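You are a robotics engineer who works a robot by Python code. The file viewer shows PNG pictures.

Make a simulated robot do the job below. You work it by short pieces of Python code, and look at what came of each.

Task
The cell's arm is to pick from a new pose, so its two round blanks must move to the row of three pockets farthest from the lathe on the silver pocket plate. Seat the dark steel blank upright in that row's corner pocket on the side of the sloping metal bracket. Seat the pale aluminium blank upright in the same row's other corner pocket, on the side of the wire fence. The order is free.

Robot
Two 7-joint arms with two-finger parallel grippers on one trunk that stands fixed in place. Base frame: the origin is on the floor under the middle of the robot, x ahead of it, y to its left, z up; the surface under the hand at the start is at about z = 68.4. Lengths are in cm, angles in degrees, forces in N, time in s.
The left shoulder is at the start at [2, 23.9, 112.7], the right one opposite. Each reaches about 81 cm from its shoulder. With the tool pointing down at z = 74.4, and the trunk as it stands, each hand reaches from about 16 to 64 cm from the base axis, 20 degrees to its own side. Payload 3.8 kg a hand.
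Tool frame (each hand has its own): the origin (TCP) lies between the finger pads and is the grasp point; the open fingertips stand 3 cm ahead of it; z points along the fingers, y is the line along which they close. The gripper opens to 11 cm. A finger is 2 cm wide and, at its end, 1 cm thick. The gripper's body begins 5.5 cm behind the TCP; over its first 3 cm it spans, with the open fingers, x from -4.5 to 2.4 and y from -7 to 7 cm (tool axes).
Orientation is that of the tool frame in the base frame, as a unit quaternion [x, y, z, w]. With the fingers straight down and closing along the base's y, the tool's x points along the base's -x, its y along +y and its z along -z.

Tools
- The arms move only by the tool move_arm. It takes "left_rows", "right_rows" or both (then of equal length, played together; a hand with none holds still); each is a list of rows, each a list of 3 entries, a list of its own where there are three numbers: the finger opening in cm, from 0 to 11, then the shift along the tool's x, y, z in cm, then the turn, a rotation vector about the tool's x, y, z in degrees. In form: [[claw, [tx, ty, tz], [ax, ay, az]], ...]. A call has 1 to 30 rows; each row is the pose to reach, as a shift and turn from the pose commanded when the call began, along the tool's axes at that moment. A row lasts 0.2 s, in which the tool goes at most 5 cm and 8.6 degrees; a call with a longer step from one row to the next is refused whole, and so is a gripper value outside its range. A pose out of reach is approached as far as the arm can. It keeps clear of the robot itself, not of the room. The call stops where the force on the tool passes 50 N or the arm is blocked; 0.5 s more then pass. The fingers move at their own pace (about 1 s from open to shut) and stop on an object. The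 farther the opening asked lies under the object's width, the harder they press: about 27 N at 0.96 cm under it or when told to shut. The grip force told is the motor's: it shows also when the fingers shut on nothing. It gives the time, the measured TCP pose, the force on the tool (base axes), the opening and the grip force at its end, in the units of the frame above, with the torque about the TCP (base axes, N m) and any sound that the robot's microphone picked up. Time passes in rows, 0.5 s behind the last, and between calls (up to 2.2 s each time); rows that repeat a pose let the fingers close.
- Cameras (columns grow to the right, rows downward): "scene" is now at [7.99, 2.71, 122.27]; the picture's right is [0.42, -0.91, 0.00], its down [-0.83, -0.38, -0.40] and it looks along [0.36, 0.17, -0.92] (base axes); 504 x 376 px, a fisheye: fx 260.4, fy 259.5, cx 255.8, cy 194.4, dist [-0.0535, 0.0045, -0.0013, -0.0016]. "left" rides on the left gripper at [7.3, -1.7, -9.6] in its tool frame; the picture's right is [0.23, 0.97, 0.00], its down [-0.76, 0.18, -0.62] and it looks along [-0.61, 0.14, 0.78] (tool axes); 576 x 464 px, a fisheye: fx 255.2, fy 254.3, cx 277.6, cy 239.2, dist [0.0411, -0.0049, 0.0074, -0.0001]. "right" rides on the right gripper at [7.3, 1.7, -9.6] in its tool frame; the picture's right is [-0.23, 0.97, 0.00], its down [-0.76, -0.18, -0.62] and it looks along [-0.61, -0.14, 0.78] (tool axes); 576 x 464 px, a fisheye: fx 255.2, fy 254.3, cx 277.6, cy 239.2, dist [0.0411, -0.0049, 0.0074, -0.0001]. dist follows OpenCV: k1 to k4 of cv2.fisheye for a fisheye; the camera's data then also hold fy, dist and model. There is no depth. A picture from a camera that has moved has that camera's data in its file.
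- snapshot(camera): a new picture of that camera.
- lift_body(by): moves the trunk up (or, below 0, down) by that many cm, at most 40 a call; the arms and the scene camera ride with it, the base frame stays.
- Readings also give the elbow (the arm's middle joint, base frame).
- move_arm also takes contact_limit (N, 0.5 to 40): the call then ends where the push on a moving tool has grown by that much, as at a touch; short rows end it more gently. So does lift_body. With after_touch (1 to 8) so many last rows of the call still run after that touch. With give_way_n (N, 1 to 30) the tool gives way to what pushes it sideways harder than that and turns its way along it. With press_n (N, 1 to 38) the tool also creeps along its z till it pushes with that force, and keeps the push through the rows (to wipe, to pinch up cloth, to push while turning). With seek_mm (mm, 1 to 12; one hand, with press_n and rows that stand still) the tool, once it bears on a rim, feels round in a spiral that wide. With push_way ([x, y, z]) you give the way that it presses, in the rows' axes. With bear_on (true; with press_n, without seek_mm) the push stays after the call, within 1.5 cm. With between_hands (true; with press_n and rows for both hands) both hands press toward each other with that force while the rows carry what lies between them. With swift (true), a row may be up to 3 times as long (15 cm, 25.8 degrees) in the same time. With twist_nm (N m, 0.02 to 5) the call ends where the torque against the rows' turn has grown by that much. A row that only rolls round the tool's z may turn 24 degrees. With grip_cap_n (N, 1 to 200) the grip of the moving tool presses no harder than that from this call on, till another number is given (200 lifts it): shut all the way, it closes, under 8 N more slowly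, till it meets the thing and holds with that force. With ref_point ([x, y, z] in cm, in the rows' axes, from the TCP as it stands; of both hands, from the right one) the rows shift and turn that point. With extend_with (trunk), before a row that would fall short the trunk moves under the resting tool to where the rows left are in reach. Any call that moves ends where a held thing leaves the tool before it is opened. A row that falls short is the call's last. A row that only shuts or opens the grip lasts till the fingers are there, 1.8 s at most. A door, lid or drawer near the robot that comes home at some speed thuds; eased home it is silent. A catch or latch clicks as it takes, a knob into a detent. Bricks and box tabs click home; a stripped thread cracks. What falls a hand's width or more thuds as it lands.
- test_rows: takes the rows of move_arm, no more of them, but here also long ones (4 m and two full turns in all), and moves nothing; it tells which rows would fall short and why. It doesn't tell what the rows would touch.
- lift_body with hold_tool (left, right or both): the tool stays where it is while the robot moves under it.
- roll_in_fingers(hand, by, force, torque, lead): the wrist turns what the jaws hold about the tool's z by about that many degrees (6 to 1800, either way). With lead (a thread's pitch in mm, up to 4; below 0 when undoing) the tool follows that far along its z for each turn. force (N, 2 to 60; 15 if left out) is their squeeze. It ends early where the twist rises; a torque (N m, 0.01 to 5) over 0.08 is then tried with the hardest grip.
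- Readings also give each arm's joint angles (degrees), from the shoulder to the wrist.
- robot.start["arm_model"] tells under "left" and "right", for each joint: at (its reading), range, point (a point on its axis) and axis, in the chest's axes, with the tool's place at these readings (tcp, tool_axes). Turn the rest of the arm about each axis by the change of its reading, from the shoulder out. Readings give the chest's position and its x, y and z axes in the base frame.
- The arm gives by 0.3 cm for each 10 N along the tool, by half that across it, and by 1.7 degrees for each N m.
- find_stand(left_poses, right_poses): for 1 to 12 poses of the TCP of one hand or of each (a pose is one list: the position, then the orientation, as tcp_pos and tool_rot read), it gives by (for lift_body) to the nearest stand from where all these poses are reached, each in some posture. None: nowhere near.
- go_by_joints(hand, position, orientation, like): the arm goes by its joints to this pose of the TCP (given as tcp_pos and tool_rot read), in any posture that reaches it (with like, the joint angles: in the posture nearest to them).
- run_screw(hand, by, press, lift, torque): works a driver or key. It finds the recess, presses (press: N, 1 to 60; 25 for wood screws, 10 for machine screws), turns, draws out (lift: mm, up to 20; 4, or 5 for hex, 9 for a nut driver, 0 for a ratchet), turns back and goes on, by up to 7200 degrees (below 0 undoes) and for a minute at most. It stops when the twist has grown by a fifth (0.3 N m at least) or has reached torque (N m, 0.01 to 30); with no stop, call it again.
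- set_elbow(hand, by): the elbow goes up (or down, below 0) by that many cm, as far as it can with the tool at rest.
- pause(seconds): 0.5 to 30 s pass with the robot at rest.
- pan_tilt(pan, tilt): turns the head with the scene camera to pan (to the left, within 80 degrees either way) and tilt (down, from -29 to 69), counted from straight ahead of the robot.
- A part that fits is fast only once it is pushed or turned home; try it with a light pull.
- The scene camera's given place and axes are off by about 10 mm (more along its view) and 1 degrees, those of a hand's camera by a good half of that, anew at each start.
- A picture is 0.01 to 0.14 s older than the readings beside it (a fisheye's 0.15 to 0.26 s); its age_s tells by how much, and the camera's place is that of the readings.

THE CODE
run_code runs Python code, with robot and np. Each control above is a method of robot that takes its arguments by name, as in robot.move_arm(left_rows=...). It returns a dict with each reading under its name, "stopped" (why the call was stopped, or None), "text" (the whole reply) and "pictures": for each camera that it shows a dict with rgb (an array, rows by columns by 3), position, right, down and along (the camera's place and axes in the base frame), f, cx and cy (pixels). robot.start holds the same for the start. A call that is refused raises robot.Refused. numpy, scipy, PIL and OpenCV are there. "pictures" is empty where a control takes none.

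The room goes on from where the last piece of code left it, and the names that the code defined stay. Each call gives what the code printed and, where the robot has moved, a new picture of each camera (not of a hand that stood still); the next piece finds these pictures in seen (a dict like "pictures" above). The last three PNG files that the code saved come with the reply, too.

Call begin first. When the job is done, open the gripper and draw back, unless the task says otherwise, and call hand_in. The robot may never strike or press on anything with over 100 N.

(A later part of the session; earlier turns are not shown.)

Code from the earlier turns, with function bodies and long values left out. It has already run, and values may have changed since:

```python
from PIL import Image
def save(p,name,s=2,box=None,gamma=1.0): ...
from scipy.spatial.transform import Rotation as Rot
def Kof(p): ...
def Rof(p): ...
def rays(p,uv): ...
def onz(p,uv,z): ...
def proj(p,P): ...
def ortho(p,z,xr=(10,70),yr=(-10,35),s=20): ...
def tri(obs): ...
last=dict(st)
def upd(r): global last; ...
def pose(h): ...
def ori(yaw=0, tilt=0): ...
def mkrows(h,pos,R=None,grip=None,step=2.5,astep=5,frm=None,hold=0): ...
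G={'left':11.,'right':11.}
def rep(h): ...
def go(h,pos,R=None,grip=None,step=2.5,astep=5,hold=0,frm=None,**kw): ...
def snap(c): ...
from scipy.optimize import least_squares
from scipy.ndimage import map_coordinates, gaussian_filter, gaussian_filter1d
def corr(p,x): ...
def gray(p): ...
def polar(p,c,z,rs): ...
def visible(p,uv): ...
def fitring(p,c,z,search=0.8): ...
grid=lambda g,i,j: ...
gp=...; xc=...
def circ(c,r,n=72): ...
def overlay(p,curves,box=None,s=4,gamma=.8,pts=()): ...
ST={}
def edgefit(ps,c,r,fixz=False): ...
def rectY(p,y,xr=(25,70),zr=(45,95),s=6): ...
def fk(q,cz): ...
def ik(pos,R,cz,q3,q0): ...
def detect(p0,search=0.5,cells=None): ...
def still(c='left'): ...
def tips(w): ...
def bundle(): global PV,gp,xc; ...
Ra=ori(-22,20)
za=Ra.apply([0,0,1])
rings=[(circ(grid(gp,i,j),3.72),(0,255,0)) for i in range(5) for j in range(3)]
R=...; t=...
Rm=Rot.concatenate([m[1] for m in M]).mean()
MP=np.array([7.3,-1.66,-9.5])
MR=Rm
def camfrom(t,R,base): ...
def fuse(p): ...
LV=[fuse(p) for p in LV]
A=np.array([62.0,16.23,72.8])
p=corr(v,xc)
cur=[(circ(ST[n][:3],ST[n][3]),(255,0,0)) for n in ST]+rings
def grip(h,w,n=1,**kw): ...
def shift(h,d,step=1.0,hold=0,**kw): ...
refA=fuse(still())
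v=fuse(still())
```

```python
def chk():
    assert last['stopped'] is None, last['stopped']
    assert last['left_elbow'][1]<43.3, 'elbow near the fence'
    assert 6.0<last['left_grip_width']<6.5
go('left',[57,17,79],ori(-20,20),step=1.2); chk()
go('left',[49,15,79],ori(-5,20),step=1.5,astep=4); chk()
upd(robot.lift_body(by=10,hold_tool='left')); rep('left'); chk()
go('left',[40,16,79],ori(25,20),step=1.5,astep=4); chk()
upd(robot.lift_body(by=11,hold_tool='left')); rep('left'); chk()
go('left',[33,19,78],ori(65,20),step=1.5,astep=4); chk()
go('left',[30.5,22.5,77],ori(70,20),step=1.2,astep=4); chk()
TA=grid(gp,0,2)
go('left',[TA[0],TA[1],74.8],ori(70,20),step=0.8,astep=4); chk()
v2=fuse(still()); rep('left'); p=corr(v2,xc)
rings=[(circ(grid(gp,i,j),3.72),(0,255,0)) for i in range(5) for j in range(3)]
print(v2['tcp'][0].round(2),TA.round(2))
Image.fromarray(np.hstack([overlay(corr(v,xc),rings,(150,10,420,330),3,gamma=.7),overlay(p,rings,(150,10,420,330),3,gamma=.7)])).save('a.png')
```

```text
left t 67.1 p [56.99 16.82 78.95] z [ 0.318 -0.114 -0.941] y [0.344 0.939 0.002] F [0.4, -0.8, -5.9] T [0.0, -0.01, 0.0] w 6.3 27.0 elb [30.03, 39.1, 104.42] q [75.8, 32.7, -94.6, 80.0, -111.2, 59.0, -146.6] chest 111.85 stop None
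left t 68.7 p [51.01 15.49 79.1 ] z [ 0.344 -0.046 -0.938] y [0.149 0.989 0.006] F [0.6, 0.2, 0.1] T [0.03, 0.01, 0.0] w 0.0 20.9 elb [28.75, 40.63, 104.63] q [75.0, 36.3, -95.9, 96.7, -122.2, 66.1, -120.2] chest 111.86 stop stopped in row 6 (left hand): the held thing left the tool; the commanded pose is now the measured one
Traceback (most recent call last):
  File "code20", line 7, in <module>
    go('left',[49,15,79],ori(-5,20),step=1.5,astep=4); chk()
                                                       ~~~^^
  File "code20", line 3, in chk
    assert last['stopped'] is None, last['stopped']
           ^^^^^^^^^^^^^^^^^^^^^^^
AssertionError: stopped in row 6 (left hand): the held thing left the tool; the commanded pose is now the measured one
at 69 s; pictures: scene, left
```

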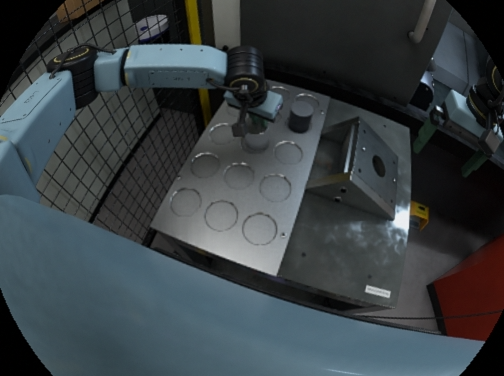

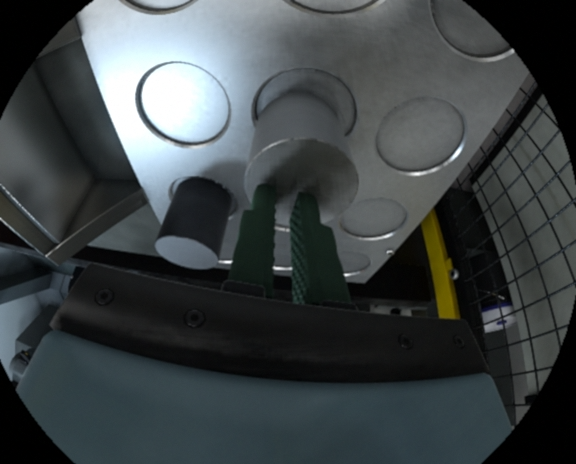

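```python
print(last['text'])
d0=dict(seen['left'])
shift('left',[-1,0,4],step=0.8); grip('left',9.0)
v3=fuse(still()); p=corr(v3,xc)
rings=[(circ(grid(gp,i,j),3.72),(0,255,0)) for i in range(5) for j in range(3)]
save(d0,'a.png',5,(200,40,420,260),gamma=.7)
Image.fromarray(overlay(p,rings,(150,10,450,280),4,gamma=.7)).save('b.png')
s=snap('scene'); save(s,'c.png',6,(190,80,340,200),gamma=.7)
```

```text
clock: 68.7
left_tcp_pos: [51.01, 15.49, 79.1]
left_tool_rot: [0.074, 0.982, -0.01, 0.176]
left_force: [0.6, 0.2, 0.1]
left_ft_torque: [0.03, 0.01, 0.0]
left_grip_width: 0.0
left_gripper_force: 20.9
left_joint angles: [75.0, 36.3, -95.9, 96.7, -122.2, 66.1, -120.2]
left_elbow: [28.75, 40.63, 104.63]
right_tcp_pos: [41.89, -21.98, 96.86]
right_tool_rot: [0.0, 1.0, -0.001, 0.0]
right_force: [-0.5, 0.4, 0.3]
right_ft_torque: [0.0, -0.01, -0.01]
right_grip_width: 11.0
right_gripper_force: 0.0
right_joint angles: [88.2, 49.2, -80.4, 110.7, -88.2, 98.1, -118.3]
right_elbow: [25.18, -46.38, 111.63]
left joints allow a turn about the tool's z of: [60.0, -330.0]
trunk travel left (down, up): [-21.5, 35.5]
chest position: [0.06, 0.02, 111.86]
chest axes: [[1.0, 0.0, -0.0002], [0.0, 1.0, 0.0001], [0.0002, -0.0001, 1.0]]
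head pan, tilt: [19.9, 62.1]
stopped in row 6 (left hand): the held thing left the tool; the commanded pose is now the measured one
left t 70.3 p [50.01 15.34 83.29] z [ 0.344 -0.046 -0.938] y [0.151 0.989 0.007] F [0.1, -0.3, -0.9] T [0.01, -0.03, -0.03] w 0.0 22.0 elb [28.34, 41.46, 106.17] q [78.5, 38.5, -94.2, 102.3, -119.3, 70.6, -119.2] chest 111.86 stop None
left t 71.5 p [50.02 15.35 83.29] z [ 0.344 -0.046 -0.938] y [0.151 0.989 0.007] F [0.0, -0.1, 0.3] T [0.02, 0.02, 0.0] w 9.04 0.1 elb [28.34, 41.46, 106.17] q [78.6, 38.5, -94.2, 102.2, -119.3, 70.6, -119.2] chest 111.86 stop None
at 72 s; pictures: scene, left, a.png, b.png, c.png
```

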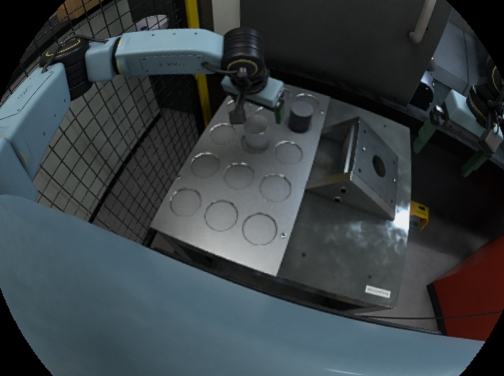

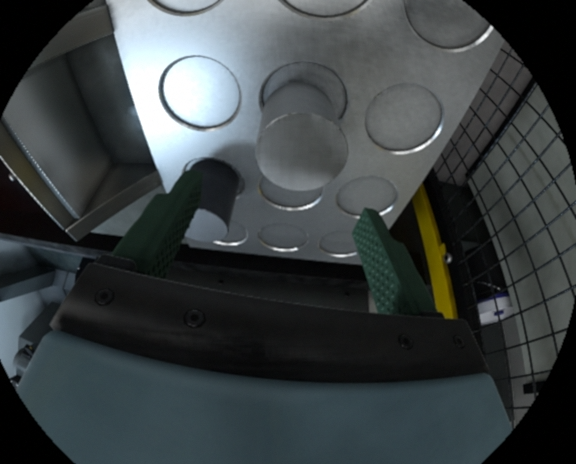

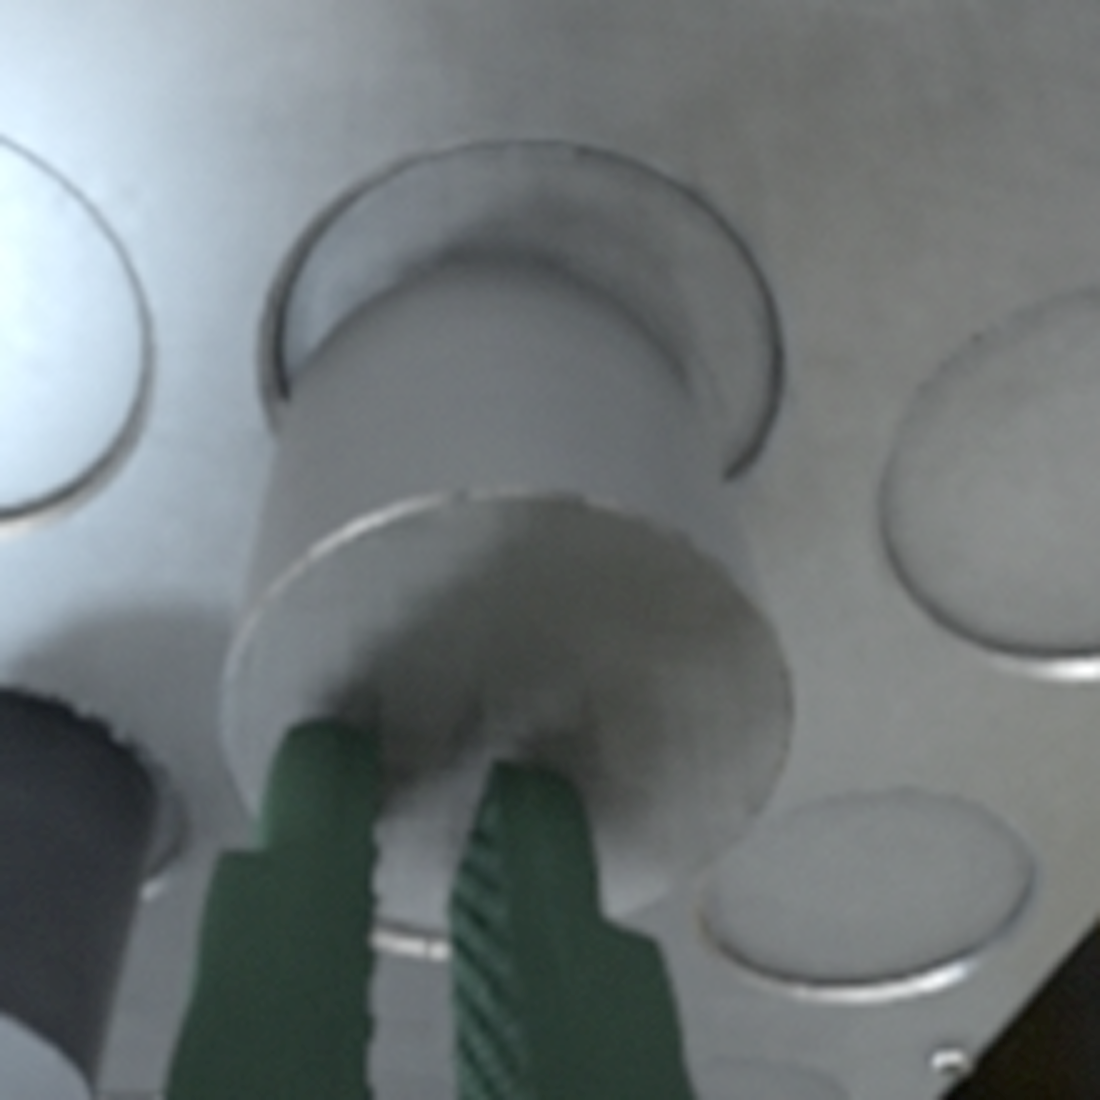

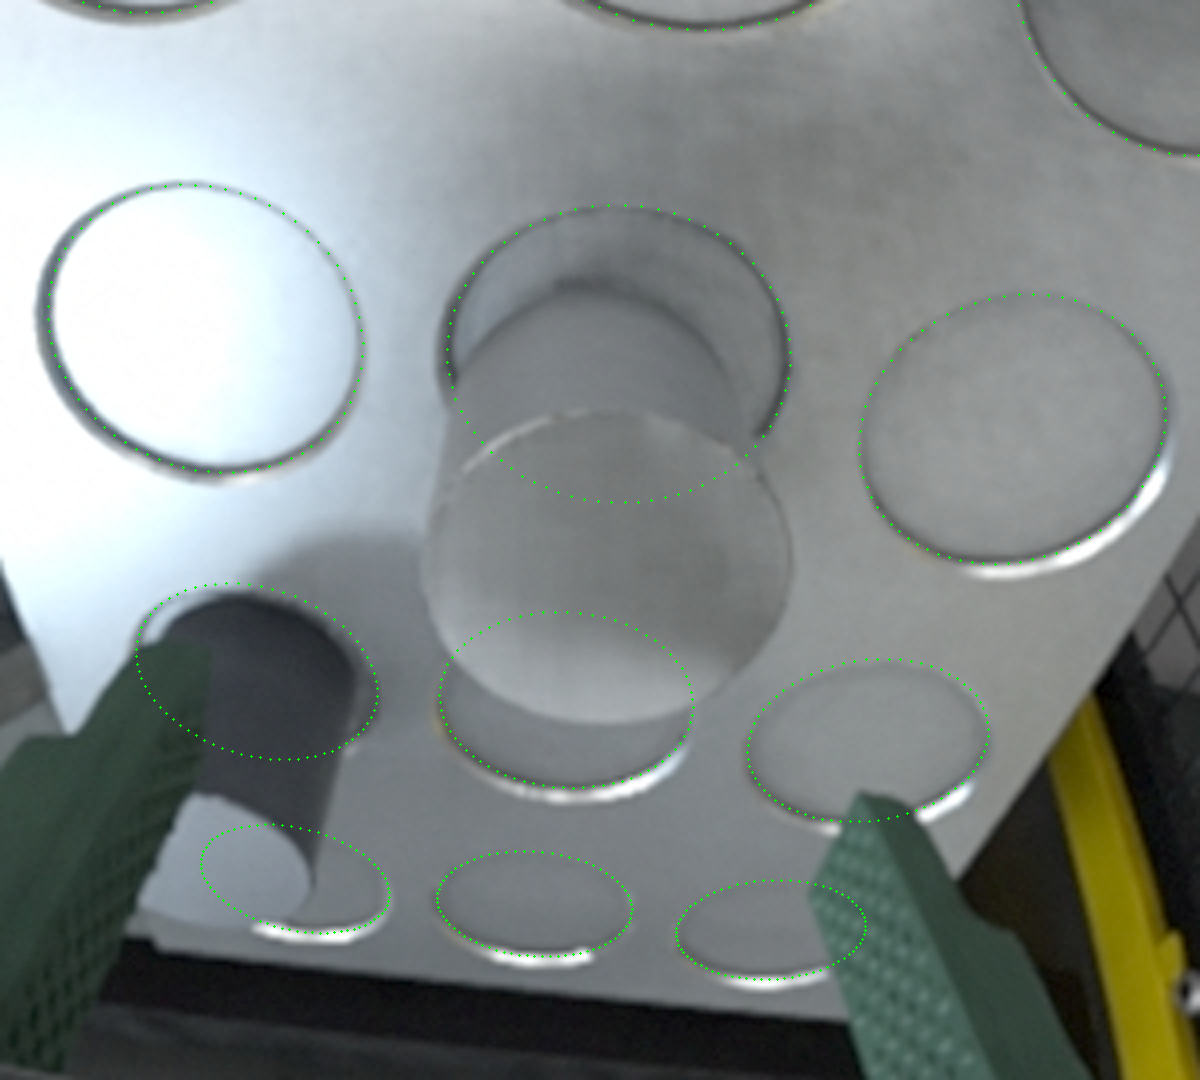

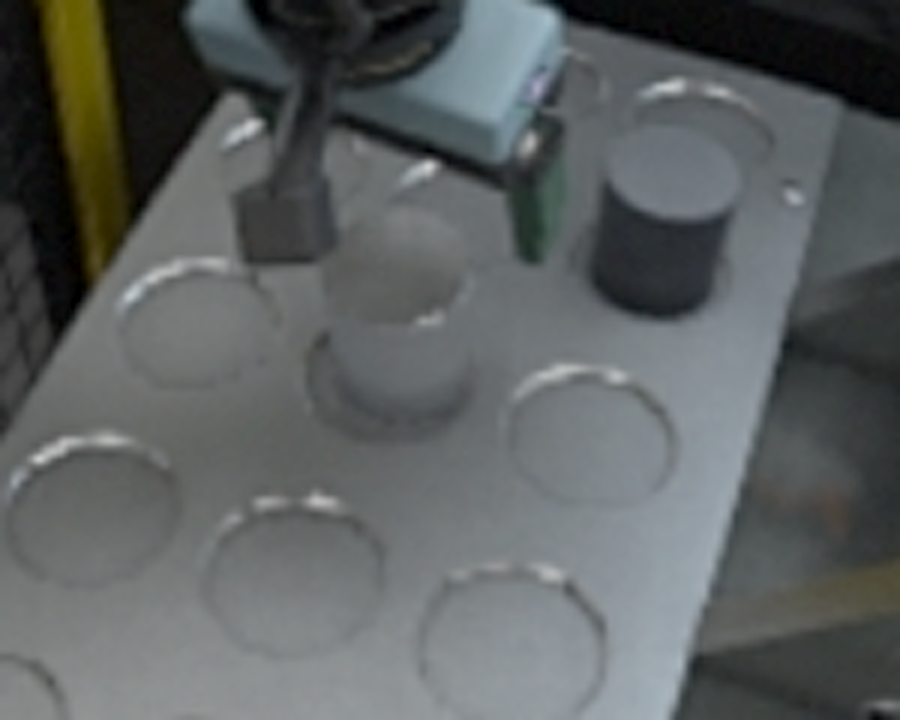

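```python
go('left',[49,13,83],ori(30,15)); v4=fuse(still())
go('left',[48,17,81],ori(-35,15)); v5=fuse(still())
go('left',[50,16,82],ori(-12,10)); v6=fuse(still())
def circ3(c,n,r,N=72):
    n=np.array(n,float); n/=np.linalg.norm(n); a=np.cross(n,[0,1,0]); a/=np.linalg.norm(a); b=np.cross(n,a)
    t=np.linspace(0,2*np.pi,N,endpoint=False)
    return np.array(c)+r*(np.outer(np.cos(t),a)+np.outer(np.sin(t),b))
def fittop(ps,c,n=(0,0),r=3.15,ws=(0.6,0.4,0.25,0.2),thr=0.3):
    x=np.r_[c,n]
    for w in ws:
        E=[]
        for p in ps:
            rs=np.arange(r-w,r+w,0.02)
            P=np.stack([circ3(x[:3],[x[3],x[4],1],q) for q in rs],1); uv=proj(p,P.reshape(-1,3))
            I=map_coordinates(gray(p),[uv[:,1],uv[:,0]],order=1,mode='nearest').reshape(72,len(rs))
            d=np.abs(gaussian_filter1d(I,2.5,axis=1,order=1,mode='nearest')); m=d.argmax(1); ok=(m>1)&(m<len(rs)-2)&(d.max(1)>thr)
            U=uv.reshape(72,len(rs),2)[np.arange(72),m]; ok&=visible(p,U)
            E.append((p,rays(p,U[ok])))
        def res(y):
            nn=np.array([y[3],y[4],1]); o=[]
            for p,D in E:
                t=((y[:3]-p['position'])@nn)/(D@nn); o.append(np.linalg.norm(p['position']+D*t[:,None]-y[:3],axis=1)-r)
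            return np.concatenate(o)
        s=least_squares(res,x,loss='cauchy',f_scale=0.05); x=s.x
    return x,np.median(np.abs(s.fun))
ps=[corr(v,xc) for v in (v3,v4,v5,v6)]
c0=onz(ps[0],[150+607/4,10+565/4],75.6)[0]; print(c0)
x,e=fittop(ps,c0,(-0.08,0.02)); print(x.round(3),e,'tilt',np.degrees(np.arctan(np.hypot(x[3],x[4]))),'dir',np.degrees(np.arctan2(x[4],x[3])))
nn=np.array([x[3],x[4],1]);nn/=np.linalg.norm(nn)
cur=[(circ3(x[:3],nn,3.15),(255,0,0)),(circ3(x[:3]-nn*7.1,nn,3.15),(255,255,0))]
def crop(p,c,h=90):
    u=proj(p,c)[0].round().astype(int); u0=int(np.clip(u[0]-h,0,576-2*h)); v0=int(np.clip(u[1]-h,0,464-2*h)); return (u0,v0,u0+2*h,v0+2*h)
ims=[overlay(p,cur,crop(p,x[:3]-nn*2.5),4,gamma=.7) for p in ps]
Image.fromarray(np.vstack([np.hstack(ims[:2]),np.hstack(ims[2:])])).save('a.png')
```

```text
left t 74.3 p [49.23 13.04 82.71] z [ 0.22   0.129 -0.967] y [-0.503  0.864  0.001] F [-0.7, -1.0, -0.9] T [0.01, 0.01, 0.02] w 9.04 0.0 elb [30.84, 37.13, 105.08] q [76.5, 28.8, -90.6, 95.5, -117.2, 86.2, -81.2] chest 111.86 stop None
left t 77.9 p [47.75 17.18 81.18] z [ 0.213 -0.149 -0.966] y [0.575 0.818 0.001] F [0.6, -0.7, -0.4] T [-0.01, 0.0, 0.02] w 9.04 0.1 elb [26.92, 43.65, 105.81] q [77.2, 43.0, -94.9, 102.0, -109.4, 65.2, -152.2] chest 111.86 stop None
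left t 79.9 p [50.   15.75 81.91] z [ 0.166 -0.038 -0.985] y [ 0.21   0.978 -0.002] F [-0.6, 0.7, -0.7] T [0.01, -0.02, -0.01] w 9.04 0.0 elb [29.25, 40.22, 105.91] q [78.3, 35.4, -93.2, 93.5, -107.5, 74.0, -131.4] chest 111.86 stop None
[51.12084455 16.12129889 75.6       ]
[ 5.1361e+01  1.6165e+01  7.5687e+01 -1.4600e-01  3.7000e-02] 0.04193176531795162 tilt 8.572967526245186 dir 165.6213735973465
at 81 s; pictures: scene, left, a.png
```

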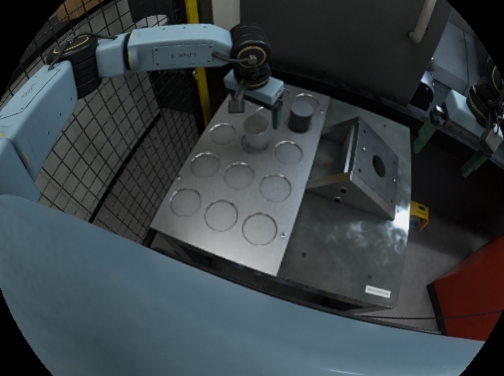

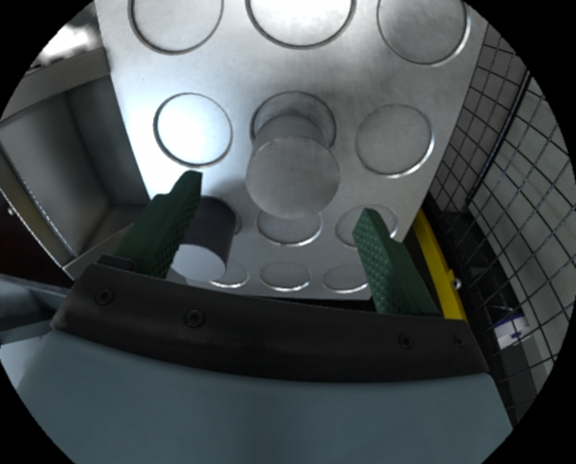

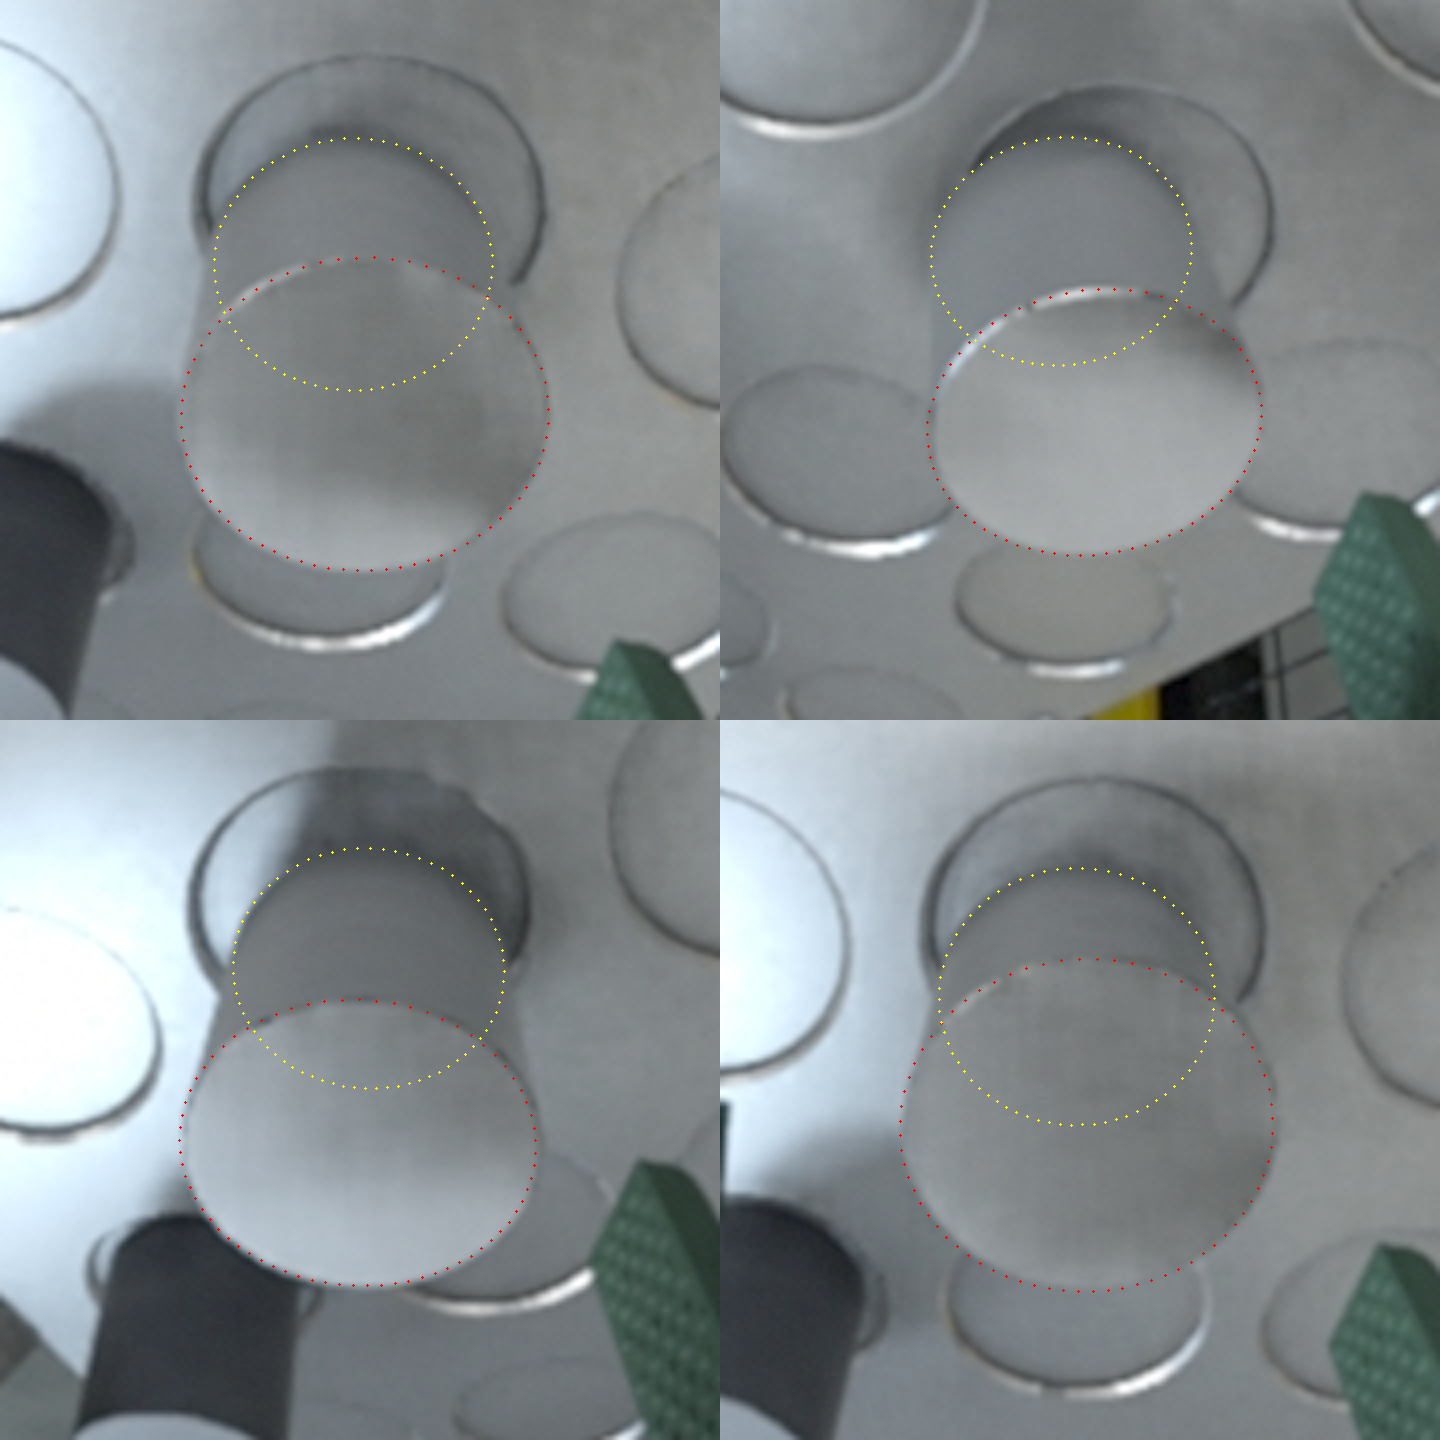

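```python
xa=x.copy(); na=nn.copy()
go('left',[49,16,83],ori(-14.4,20))
upd(robot.lift_body(by=14,hold_tool='left')); rep('left')
Ra=ori(-14.4,23.6); za=Ra.apply([0,0,1]); A=xa[:3]-na*2.9; print(A)
go('left',A-za*8,Ra,hold=2)
go('left',A,Ra,step=0.5,contact_limit=4)
v=fuse(still()); rep('left'); p=corr(v,xc)
x,e=fittop([p],xa[:3],xa[3:],ws=(0.3,0.2)); print(x.round(3),e,'in tool',v['tcp'][1].inv().apply(x[:3]-na*2.9-v['tcp'][0]).round(2))
Image.fromarray(overlay(p,cur,(130,50,440,330),4,gamma=.7)).save('a.png')
```

```text
left t 81.7 p [49.03 16.12 83.25] z [ 0.333 -0.086 -0.939] y [ 0.248  0.969 -0.   ] F [-1.0, 0.4, 0.4] T [-0.01, -0.01, -0.02] w 9.04 0.0 elb [27.42, 42.77, 106.07] q [77.9, 41.3, -93.6, 104.7, -118.5, 68.8, -125.3] chest 111.86 stop None
left t 84.3 p [49.02 15.99 83.08] z [ 0.331 -0.085 -0.94 ] y [ 0.248  0.969 -0.001] F [-0.8, 0.3, -0.4] T [0.02, 0.0, 0.02] w 9.04 0.1 elb [27.44, 39.87, 113.64] q [65.4, 35.0, -99.9, 89.9, -129.8, 54.2, -124.1] chest 125.77 stop None
[51.7798715  16.05760119 72.81984683]
left t 85.3 p [48.79 16.89 80.39] z [ 0.392 -0.097 -0.915] y [0.247 0.969 0.003] F [-0.4, 0.0, 0.4] T [0.01, -0.02, 0.02] w 9.04 0.1 elb [26.45, 40.09, 111.81] q [61.4, 35.4, -100.5, 88.2, -137.7, 49.3, -120.6] chest 125.77 stop None
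left t 89.1 p [51.79 15.94 72.6 ] z [ 0.384 -0.1   -0.918] y [ 0.247  0.969 -0.001] F [-0.2, 0.0, -0.6] T [0.02, -0.01, 0.01] w 9.04 0.0 elb [26.93, 34.48, 107.96] q [55.7, 24.0, -101.6, 63.9, -133.2, 37.3, -128.6] chest 125.77 stop None
left t 89.8 p [51.79 15.95 72.63] z [ 0.384 -0.099 -0.918] y [ 0.244  0.97  -0.002] F [0.1, 0.0, -0.3] T [-0.03, 0.02, -0.01] w 9.04 0.0 elb [27.17, 34.41, 108.13] q [55.7, 24.1, -101.6, 64.0, -133.2, 37.3, -128.5] chest 125.77 stop None
[43.086 15.689 80.943 -0.359  1.978] 0.09998389202214963 in tool [ 5.06 -2.43 -8.16]
at 90 s; pictures: scene, right, left, a.png
```

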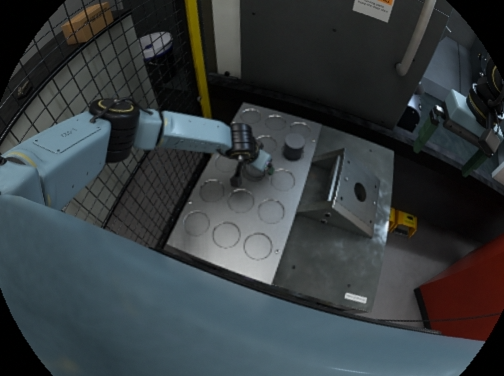

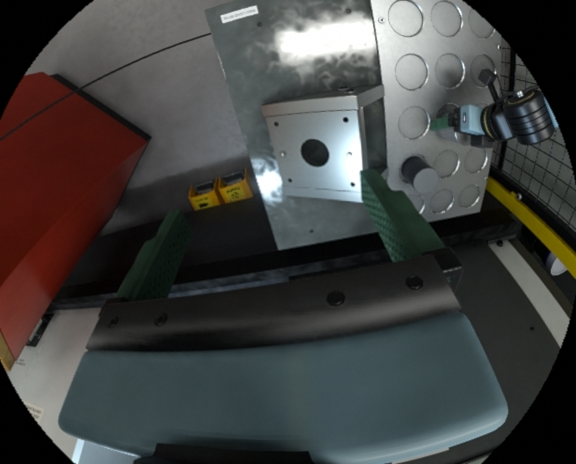

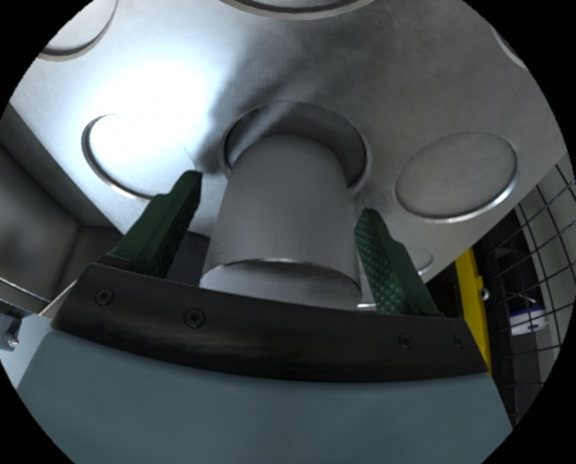

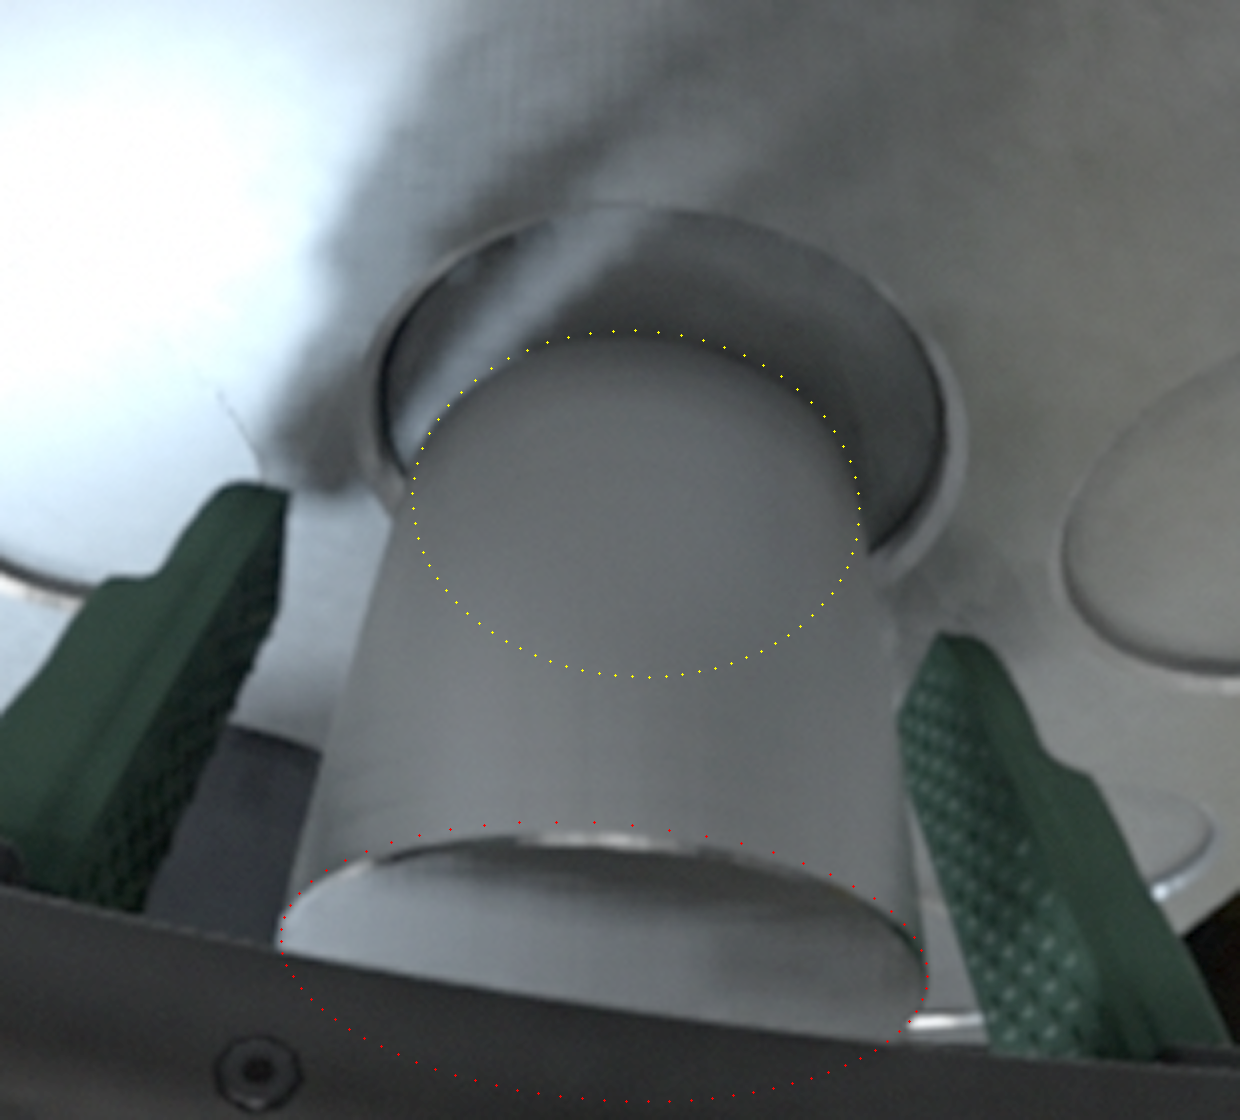

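```python
grip('left',6.8); grip('left',0,3)
r0=fuse(still()); rep('left'); tG,RG=r0['tcp']
topA=RG.inv().apply(xa[:3]-tG); nA=RG.inv().apply(na); print('top in tool',topA.round(2),nA.round(3))
shift('left',[0,0,1.2],step=0.3,hold=2); chk()
go('left',[50.9,16.2,73.9],ori(-14.4,15),step=0.3,astep=1.5); chk()
r1=fuse(still()); rep('left')
upd(robot.pause(seconds=8)); r2=fuse(snap('left')); rep('left')
def held(v,top,n):
    t,R=v['tcp']; c=t+R.apply(top); N=R.apply(n); return [(circ3(c,N,3.15),(255,0,0)),(circ3(c-7.1*N,N,3.15),(255,255,0))]
Image.fromarray(np.hstack([overlay(corr(v,xc),held(v,topA,nA),(180,70,390,320),3,gamma=.7) for v in (r0,r1,r2)])).save('a.png')
```

```text
left t 90.6 p [51.8  15.96 72.64] z [ 0.386 -0.101 -0.917] y [ 0.246  0.969 -0.004] F [0.6, 0.0, 0.1] T [0.0, 0.01, 0.0] w 6.81 0.1 elb [27.17, 34.41, 108.13] q [55.7, 24.1, -101.6, 64.0, -133.2, 37.3, -128.5] chest 125.77 stop None
left t 91.6 p [51.8  15.98 72.64] z [ 0.382 -0.105 -0.918] y [ 0.247  0.969 -0.008] F [0.7, -0.5, 0.2] T [-0.04, 0.07, -0.03] w 6.29 27.5 elb [27.17, 34.41, 108.13] q [55.8, 24.1, -101.6, 63.9, -132.7, 37.2, -128.9] chest 125.77 stop None
left t 92.3 p [51.8  15.98 72.64] z [ 0.382 -0.105 -0.918] y [ 0.247  0.969 -0.008] F [0.0, 0.8, -0.4] T [-0.02, 0.07, 0.02] w 6.29 27.0 elb [27.17, 34.41, 108.13] q [55.7, 24.1, -101.5, 64.0, -132.7, 37.2, -128.9] chest 125.77 stop None
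top in tool [-0.86  0.03 -2.97] [-0.255 -0.008 -0.967]
left t 93.8 p [51.83 16.11 73.74] z [ 0.385 -0.105 -0.917] y [ 0.245  0.97  -0.008] F [0.0, 1.3, -5.9] T [0.0, -0.01, 0.0] w 6.29 26.5 elb [27.15, 35.14, 108.37] q [56.9, 25.4, -101.4, 66.8, -133.0, 38.8, -128.1] chest 125.77 stop None
left t 95.3 p [50.77 16.24 74.04] z [ 0.254 -0.061 -0.965] y [0.255 0.967 0.006] F [-0.5, -0.4, -5.7] T [-0.01, -0.01, -0.02] w 6.29 27.4 elb [27.87, 34.13, 109.68] q [59.0, 23.6, -102.2, 64.6, -120.9, 45.1, -137.1] chest 125.77 stop None
left t 96.0 p [50.79 16.23 74.04] z [ 0.254 -0.061 -0.965] y [0.255 0.967 0.006] F [-0.1, 0.4, -5.7] T [-0.01, 0.0, 0.0] w 6.29 26.8 elb [27.87, 34.13, 109.68] q [59.0, 23.6, -102.2, 64.6, -120.9, 45.1, -137.0] chest 125.77 stop None
left t 104.0 p [50.78 16.24 74.03] z [ 0.254 -0.061 -0.965] y [0.255 0.967 0.006] F [0.3, -0.5, -6.6] T [0.01, 0.01, 0.0] w 6.29 26.9 elb [27.87, 34.13, 109.68] q [59.0, 23.6, -102.2, 64.6, -120.9, 45.1, -137.0] chest 125.77 stop None
at 104 s; pictures: scene, left, a.png
```

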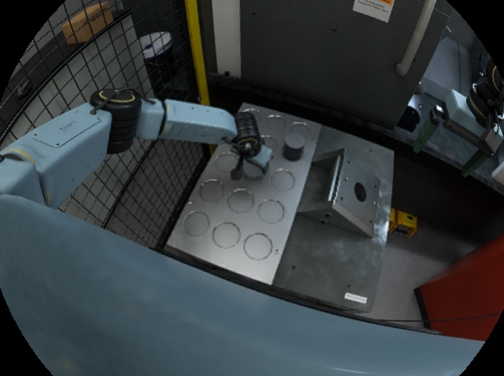

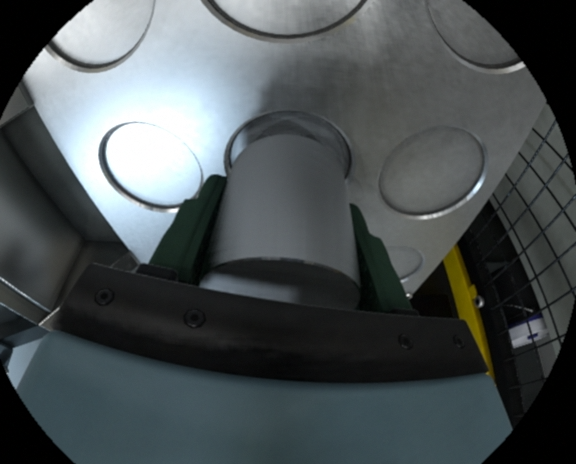

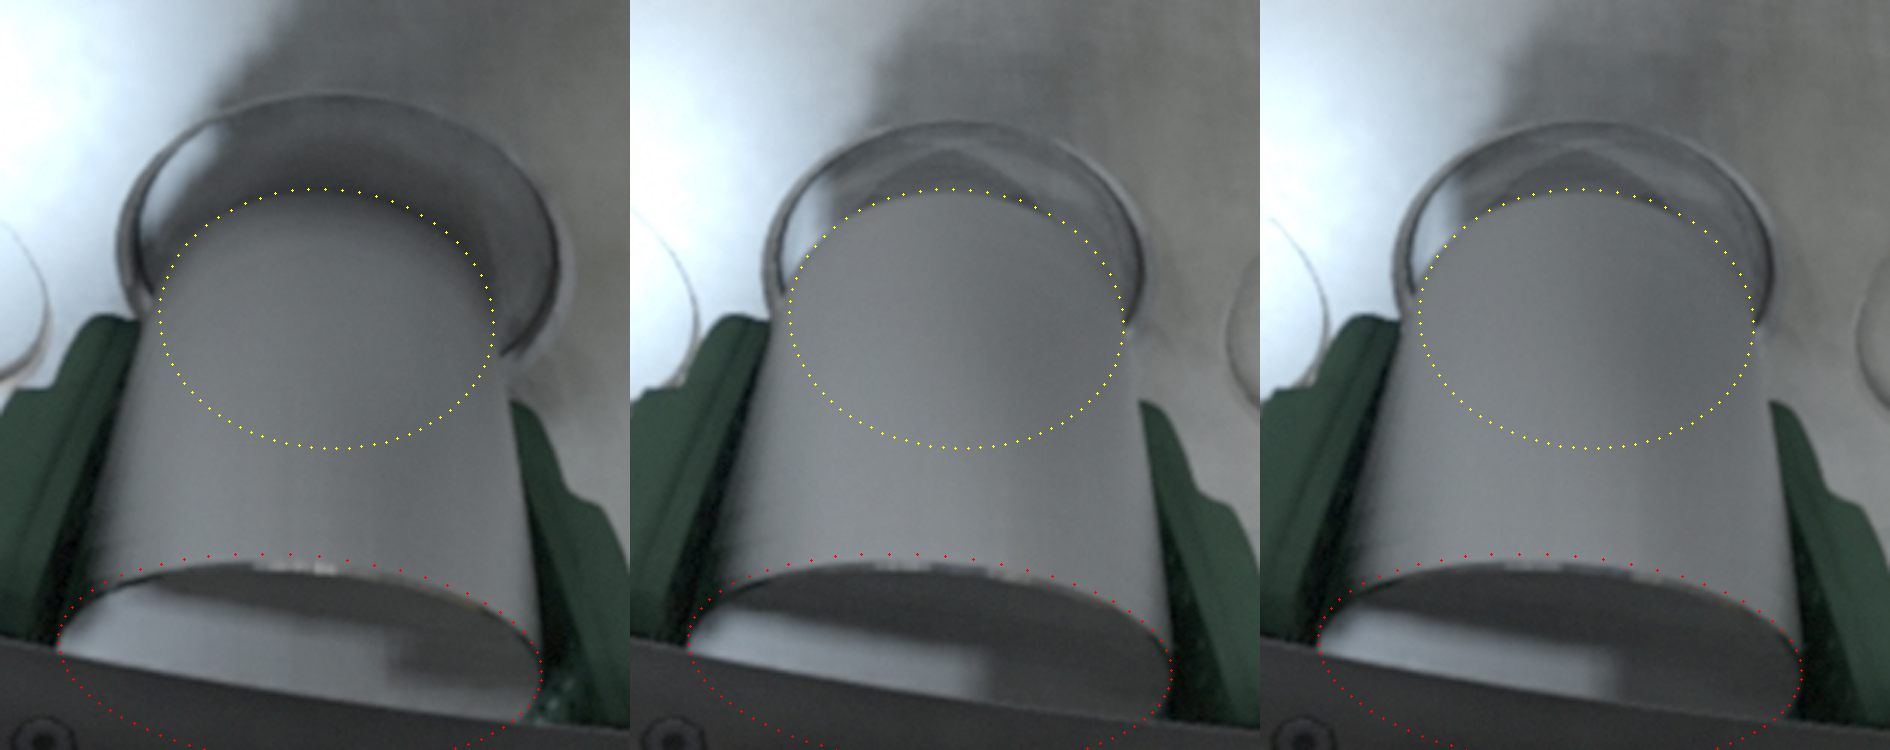

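```python
log=[]
def leg(pos,yaw,tilt,step=0.6,astep=2):
    go('left',pos,ori(yaw,tilt),step=step,astep=astep); chk(); log.append(fuse(snap('left')))
leg([45,15.5,74.0],5,15)
leg([40,16,74.0],25,15)
upd(robot.lift_body(by=9,hold_tool='left')); rep('left'); chk()
leg([34.5,18.5,74.0],55,15)
Image.fromarray(np.hstack([overlay(corr(v,xc),held(v,topA,nA),(180,70,390,320),3,gamma=.7) for v in log])).save('a.png')
```

```text
left t 106.4 p [44.99 15.54 73.92] z [ 0.251  0.025 -0.968] y [-0.089  0.996  0.003] F [0.1, -0.4, -5.2] T [0.02, -0.03, -0.03] w 6.29 27.2 elb [26.17, 36.08, 108.28] q [55.5, 27.3, -100.7, 79.1, -135.2, 55.8, -103.7] chest 125.77 stop None
left t 108.7 p [40.04 15.95 74.02] z [ 0.237  0.103 -0.966] y [-0.419  0.908 -0.006] F [1.2, 0.6, -5.4] T [-0.01, 0.0, -0.02] w 6.29 26.4 elb [24.34, 37.65, 106.61] q [50.6, 30.3, -97.9, 89.0, -143.3, 66.3, -78.3] chest 125.77 stop None
left t 110.8 p [40.02 15.93 74.  ] z [ 0.235  0.105 -0.966] y [-0.419  0.908 -0.004] F [0.8, 0.2, -6.2] T [0.01, -0.01, 0.0] w 6.29 26.9 elb [23.13, 32.94, 111.74] q [43.4, 21.2, -99.5, 66.9, -145.7, 53.1, -81.3] chest 134.83 stop None
left t 114.4 p [34.63 18.39 74.04] z [ 0.153  0.212 -0.965] y [-0.822  0.57  -0.005] F [-0.7, 0.0, -5.6] T [0.02, 0.04, 0.0] w 6.29 27.2 elb [20.17, 35.26, 110.54] q [36.9, 25.8, -93.1, 75.9, -150.6, 65.4, -51.8] chest 134.83 stop None
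at 114 s; pictures: scene, right, left, a.png
```

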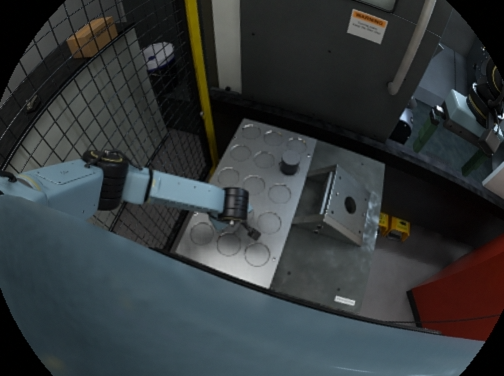

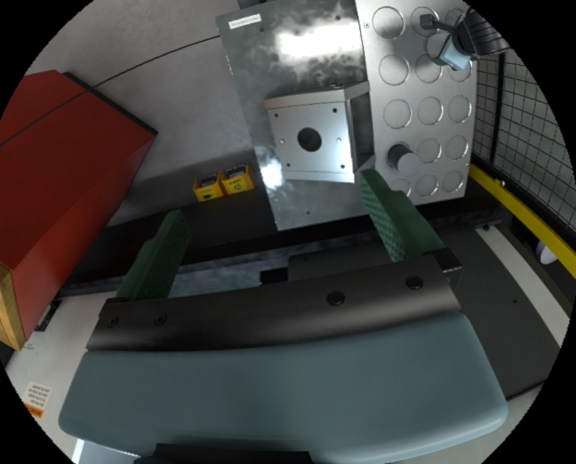

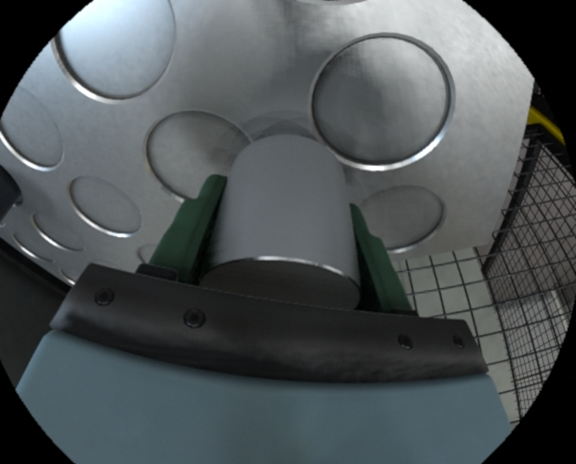

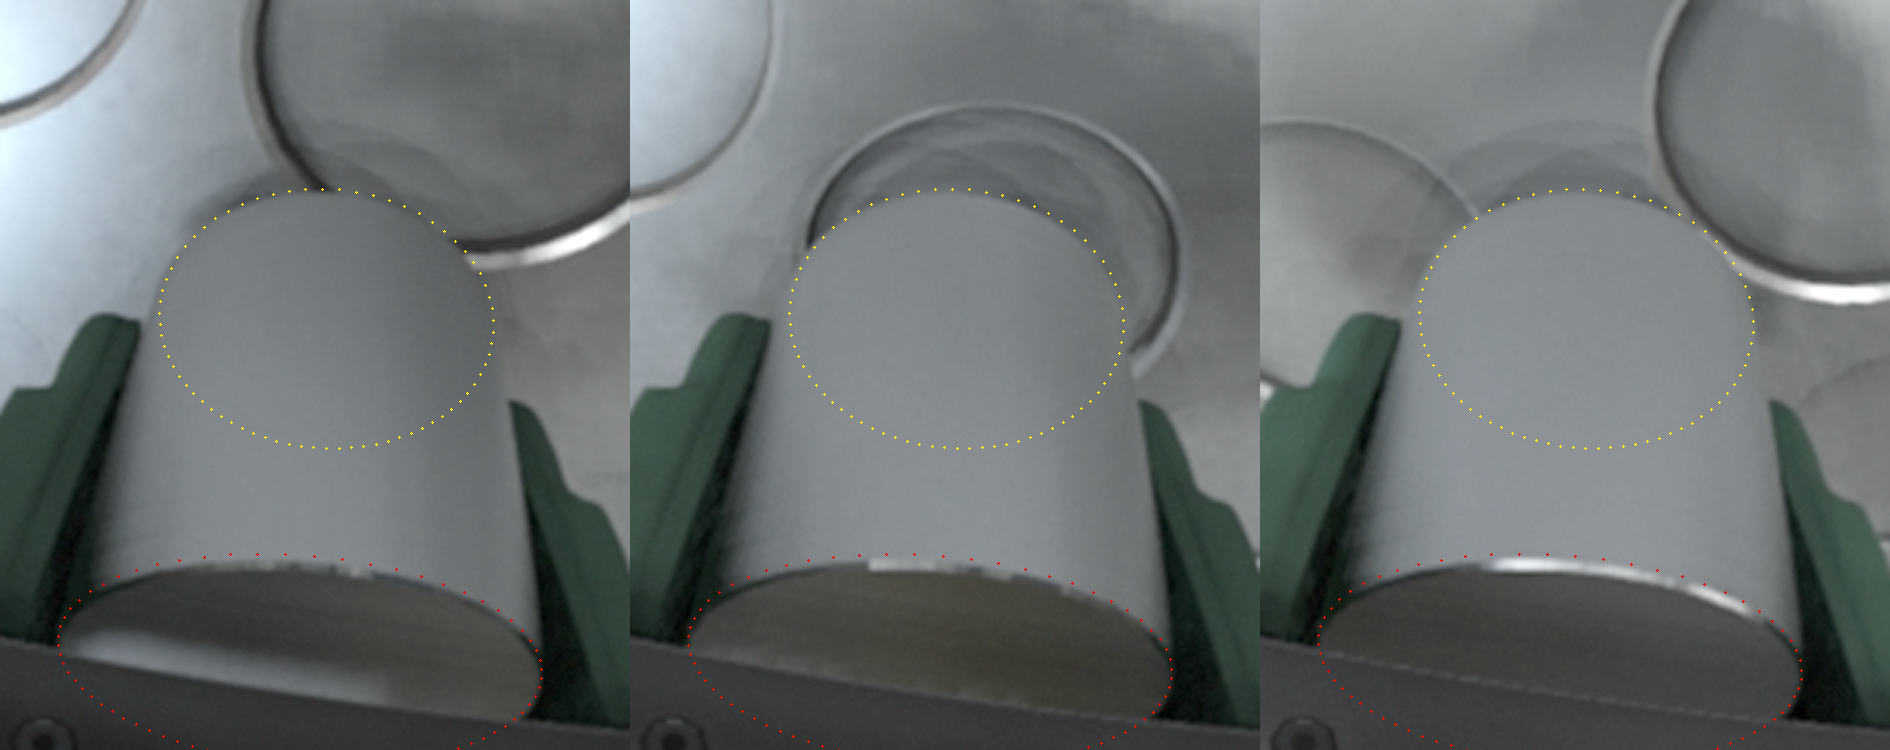

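```python
leg([31,22.5,74.0],65,15)
def bottom(R,top,n): return R.apply(top-7.1*n)
Rp=ori(65,15); off=bottom(Rp,topA,nA); print('bottom offset',off.round(2),'axis',Rp.apply(nA).round(3))
leg([TA[0]-off[0],TA[1]-off[1],73.7],65,15,step=0.4)
v=fuse(still()); p=corr(v,xc); t,R=v['tcp']
def fitarc(p,c,z,rs=np.arange(3.3,4.2,0.04),mask=None,search=0.6):
    # ring centre from the visible part only
    c=np.array(c[:2],float)
    _,uv=polar(p,c,z,np.array([3.75])); m=visible(p,uv)
    if mask is not None: m&=mask(uv)
    for stp,n in ((search/4,4),(search/12,3),(0.02,3)):
        c0=c.copy();best=None
        for i in range(-n,n+1):
            for j in range(-n,n+1):
                cc=c0+stp*np.array([i,j]); I,uv=polar(p,cc,z,rs)
                d=np.abs(gaussian_filter1d(I[m],2.5,axis=1,order=2)); d=d/(d.max(1,keepdims=True)+0.05); s=d.mean(0)
                if best is None or s.max()>best[0]: best=(round(s.max(),2),cc,round(rs[s.argmax()],2),m.mean().round(2))
        c=best[1]
    return best
print('bottom',(t+bottom(R,topA,nA)).round(2),'target',TA.round(2))
print('pocket',fitarc(p,TA,gp[2],mask=lambda uv:uv[:,1]<172))
print('neighbour',fitarc(p,grid(gp,1,2),gp[2]),grid(gp,1,2).round(2))
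b=t+bottom(R,topA,nA)
Image.fromarray(overlay(p,held(v,topA,nA)+rings,(100,0,460,300),4,gamma=.7)).save('a.png')
```

```text
left t 116.9 p [30.89 22.51 73.93] z [ 0.112  0.235 -0.966] y [-0.903  0.429 -0.   ] F [-0.6, 1.2, -6.6] T [0.0, -0.01, -0.02] w 6.29 26.4 elb [17.58, 38.84, 110.96] q [33.3, 32.9, -91.7, 82.6, -152.2, 66.8, -42.8] chest 134.83 stop None
bottom offset [-0.03  0.12 -4.01] axis [ 0.005 -0.007  1.   ]
Traceback (most recent call last):
  File "code26", line 5, in <module>
    leg([TA[0]-off[0],TA[1]-off[1],73.7],65,15,step=0.4)
         ^^
NameError: name 'TA' is not defined
at 117 s; pictures: scene, left
```

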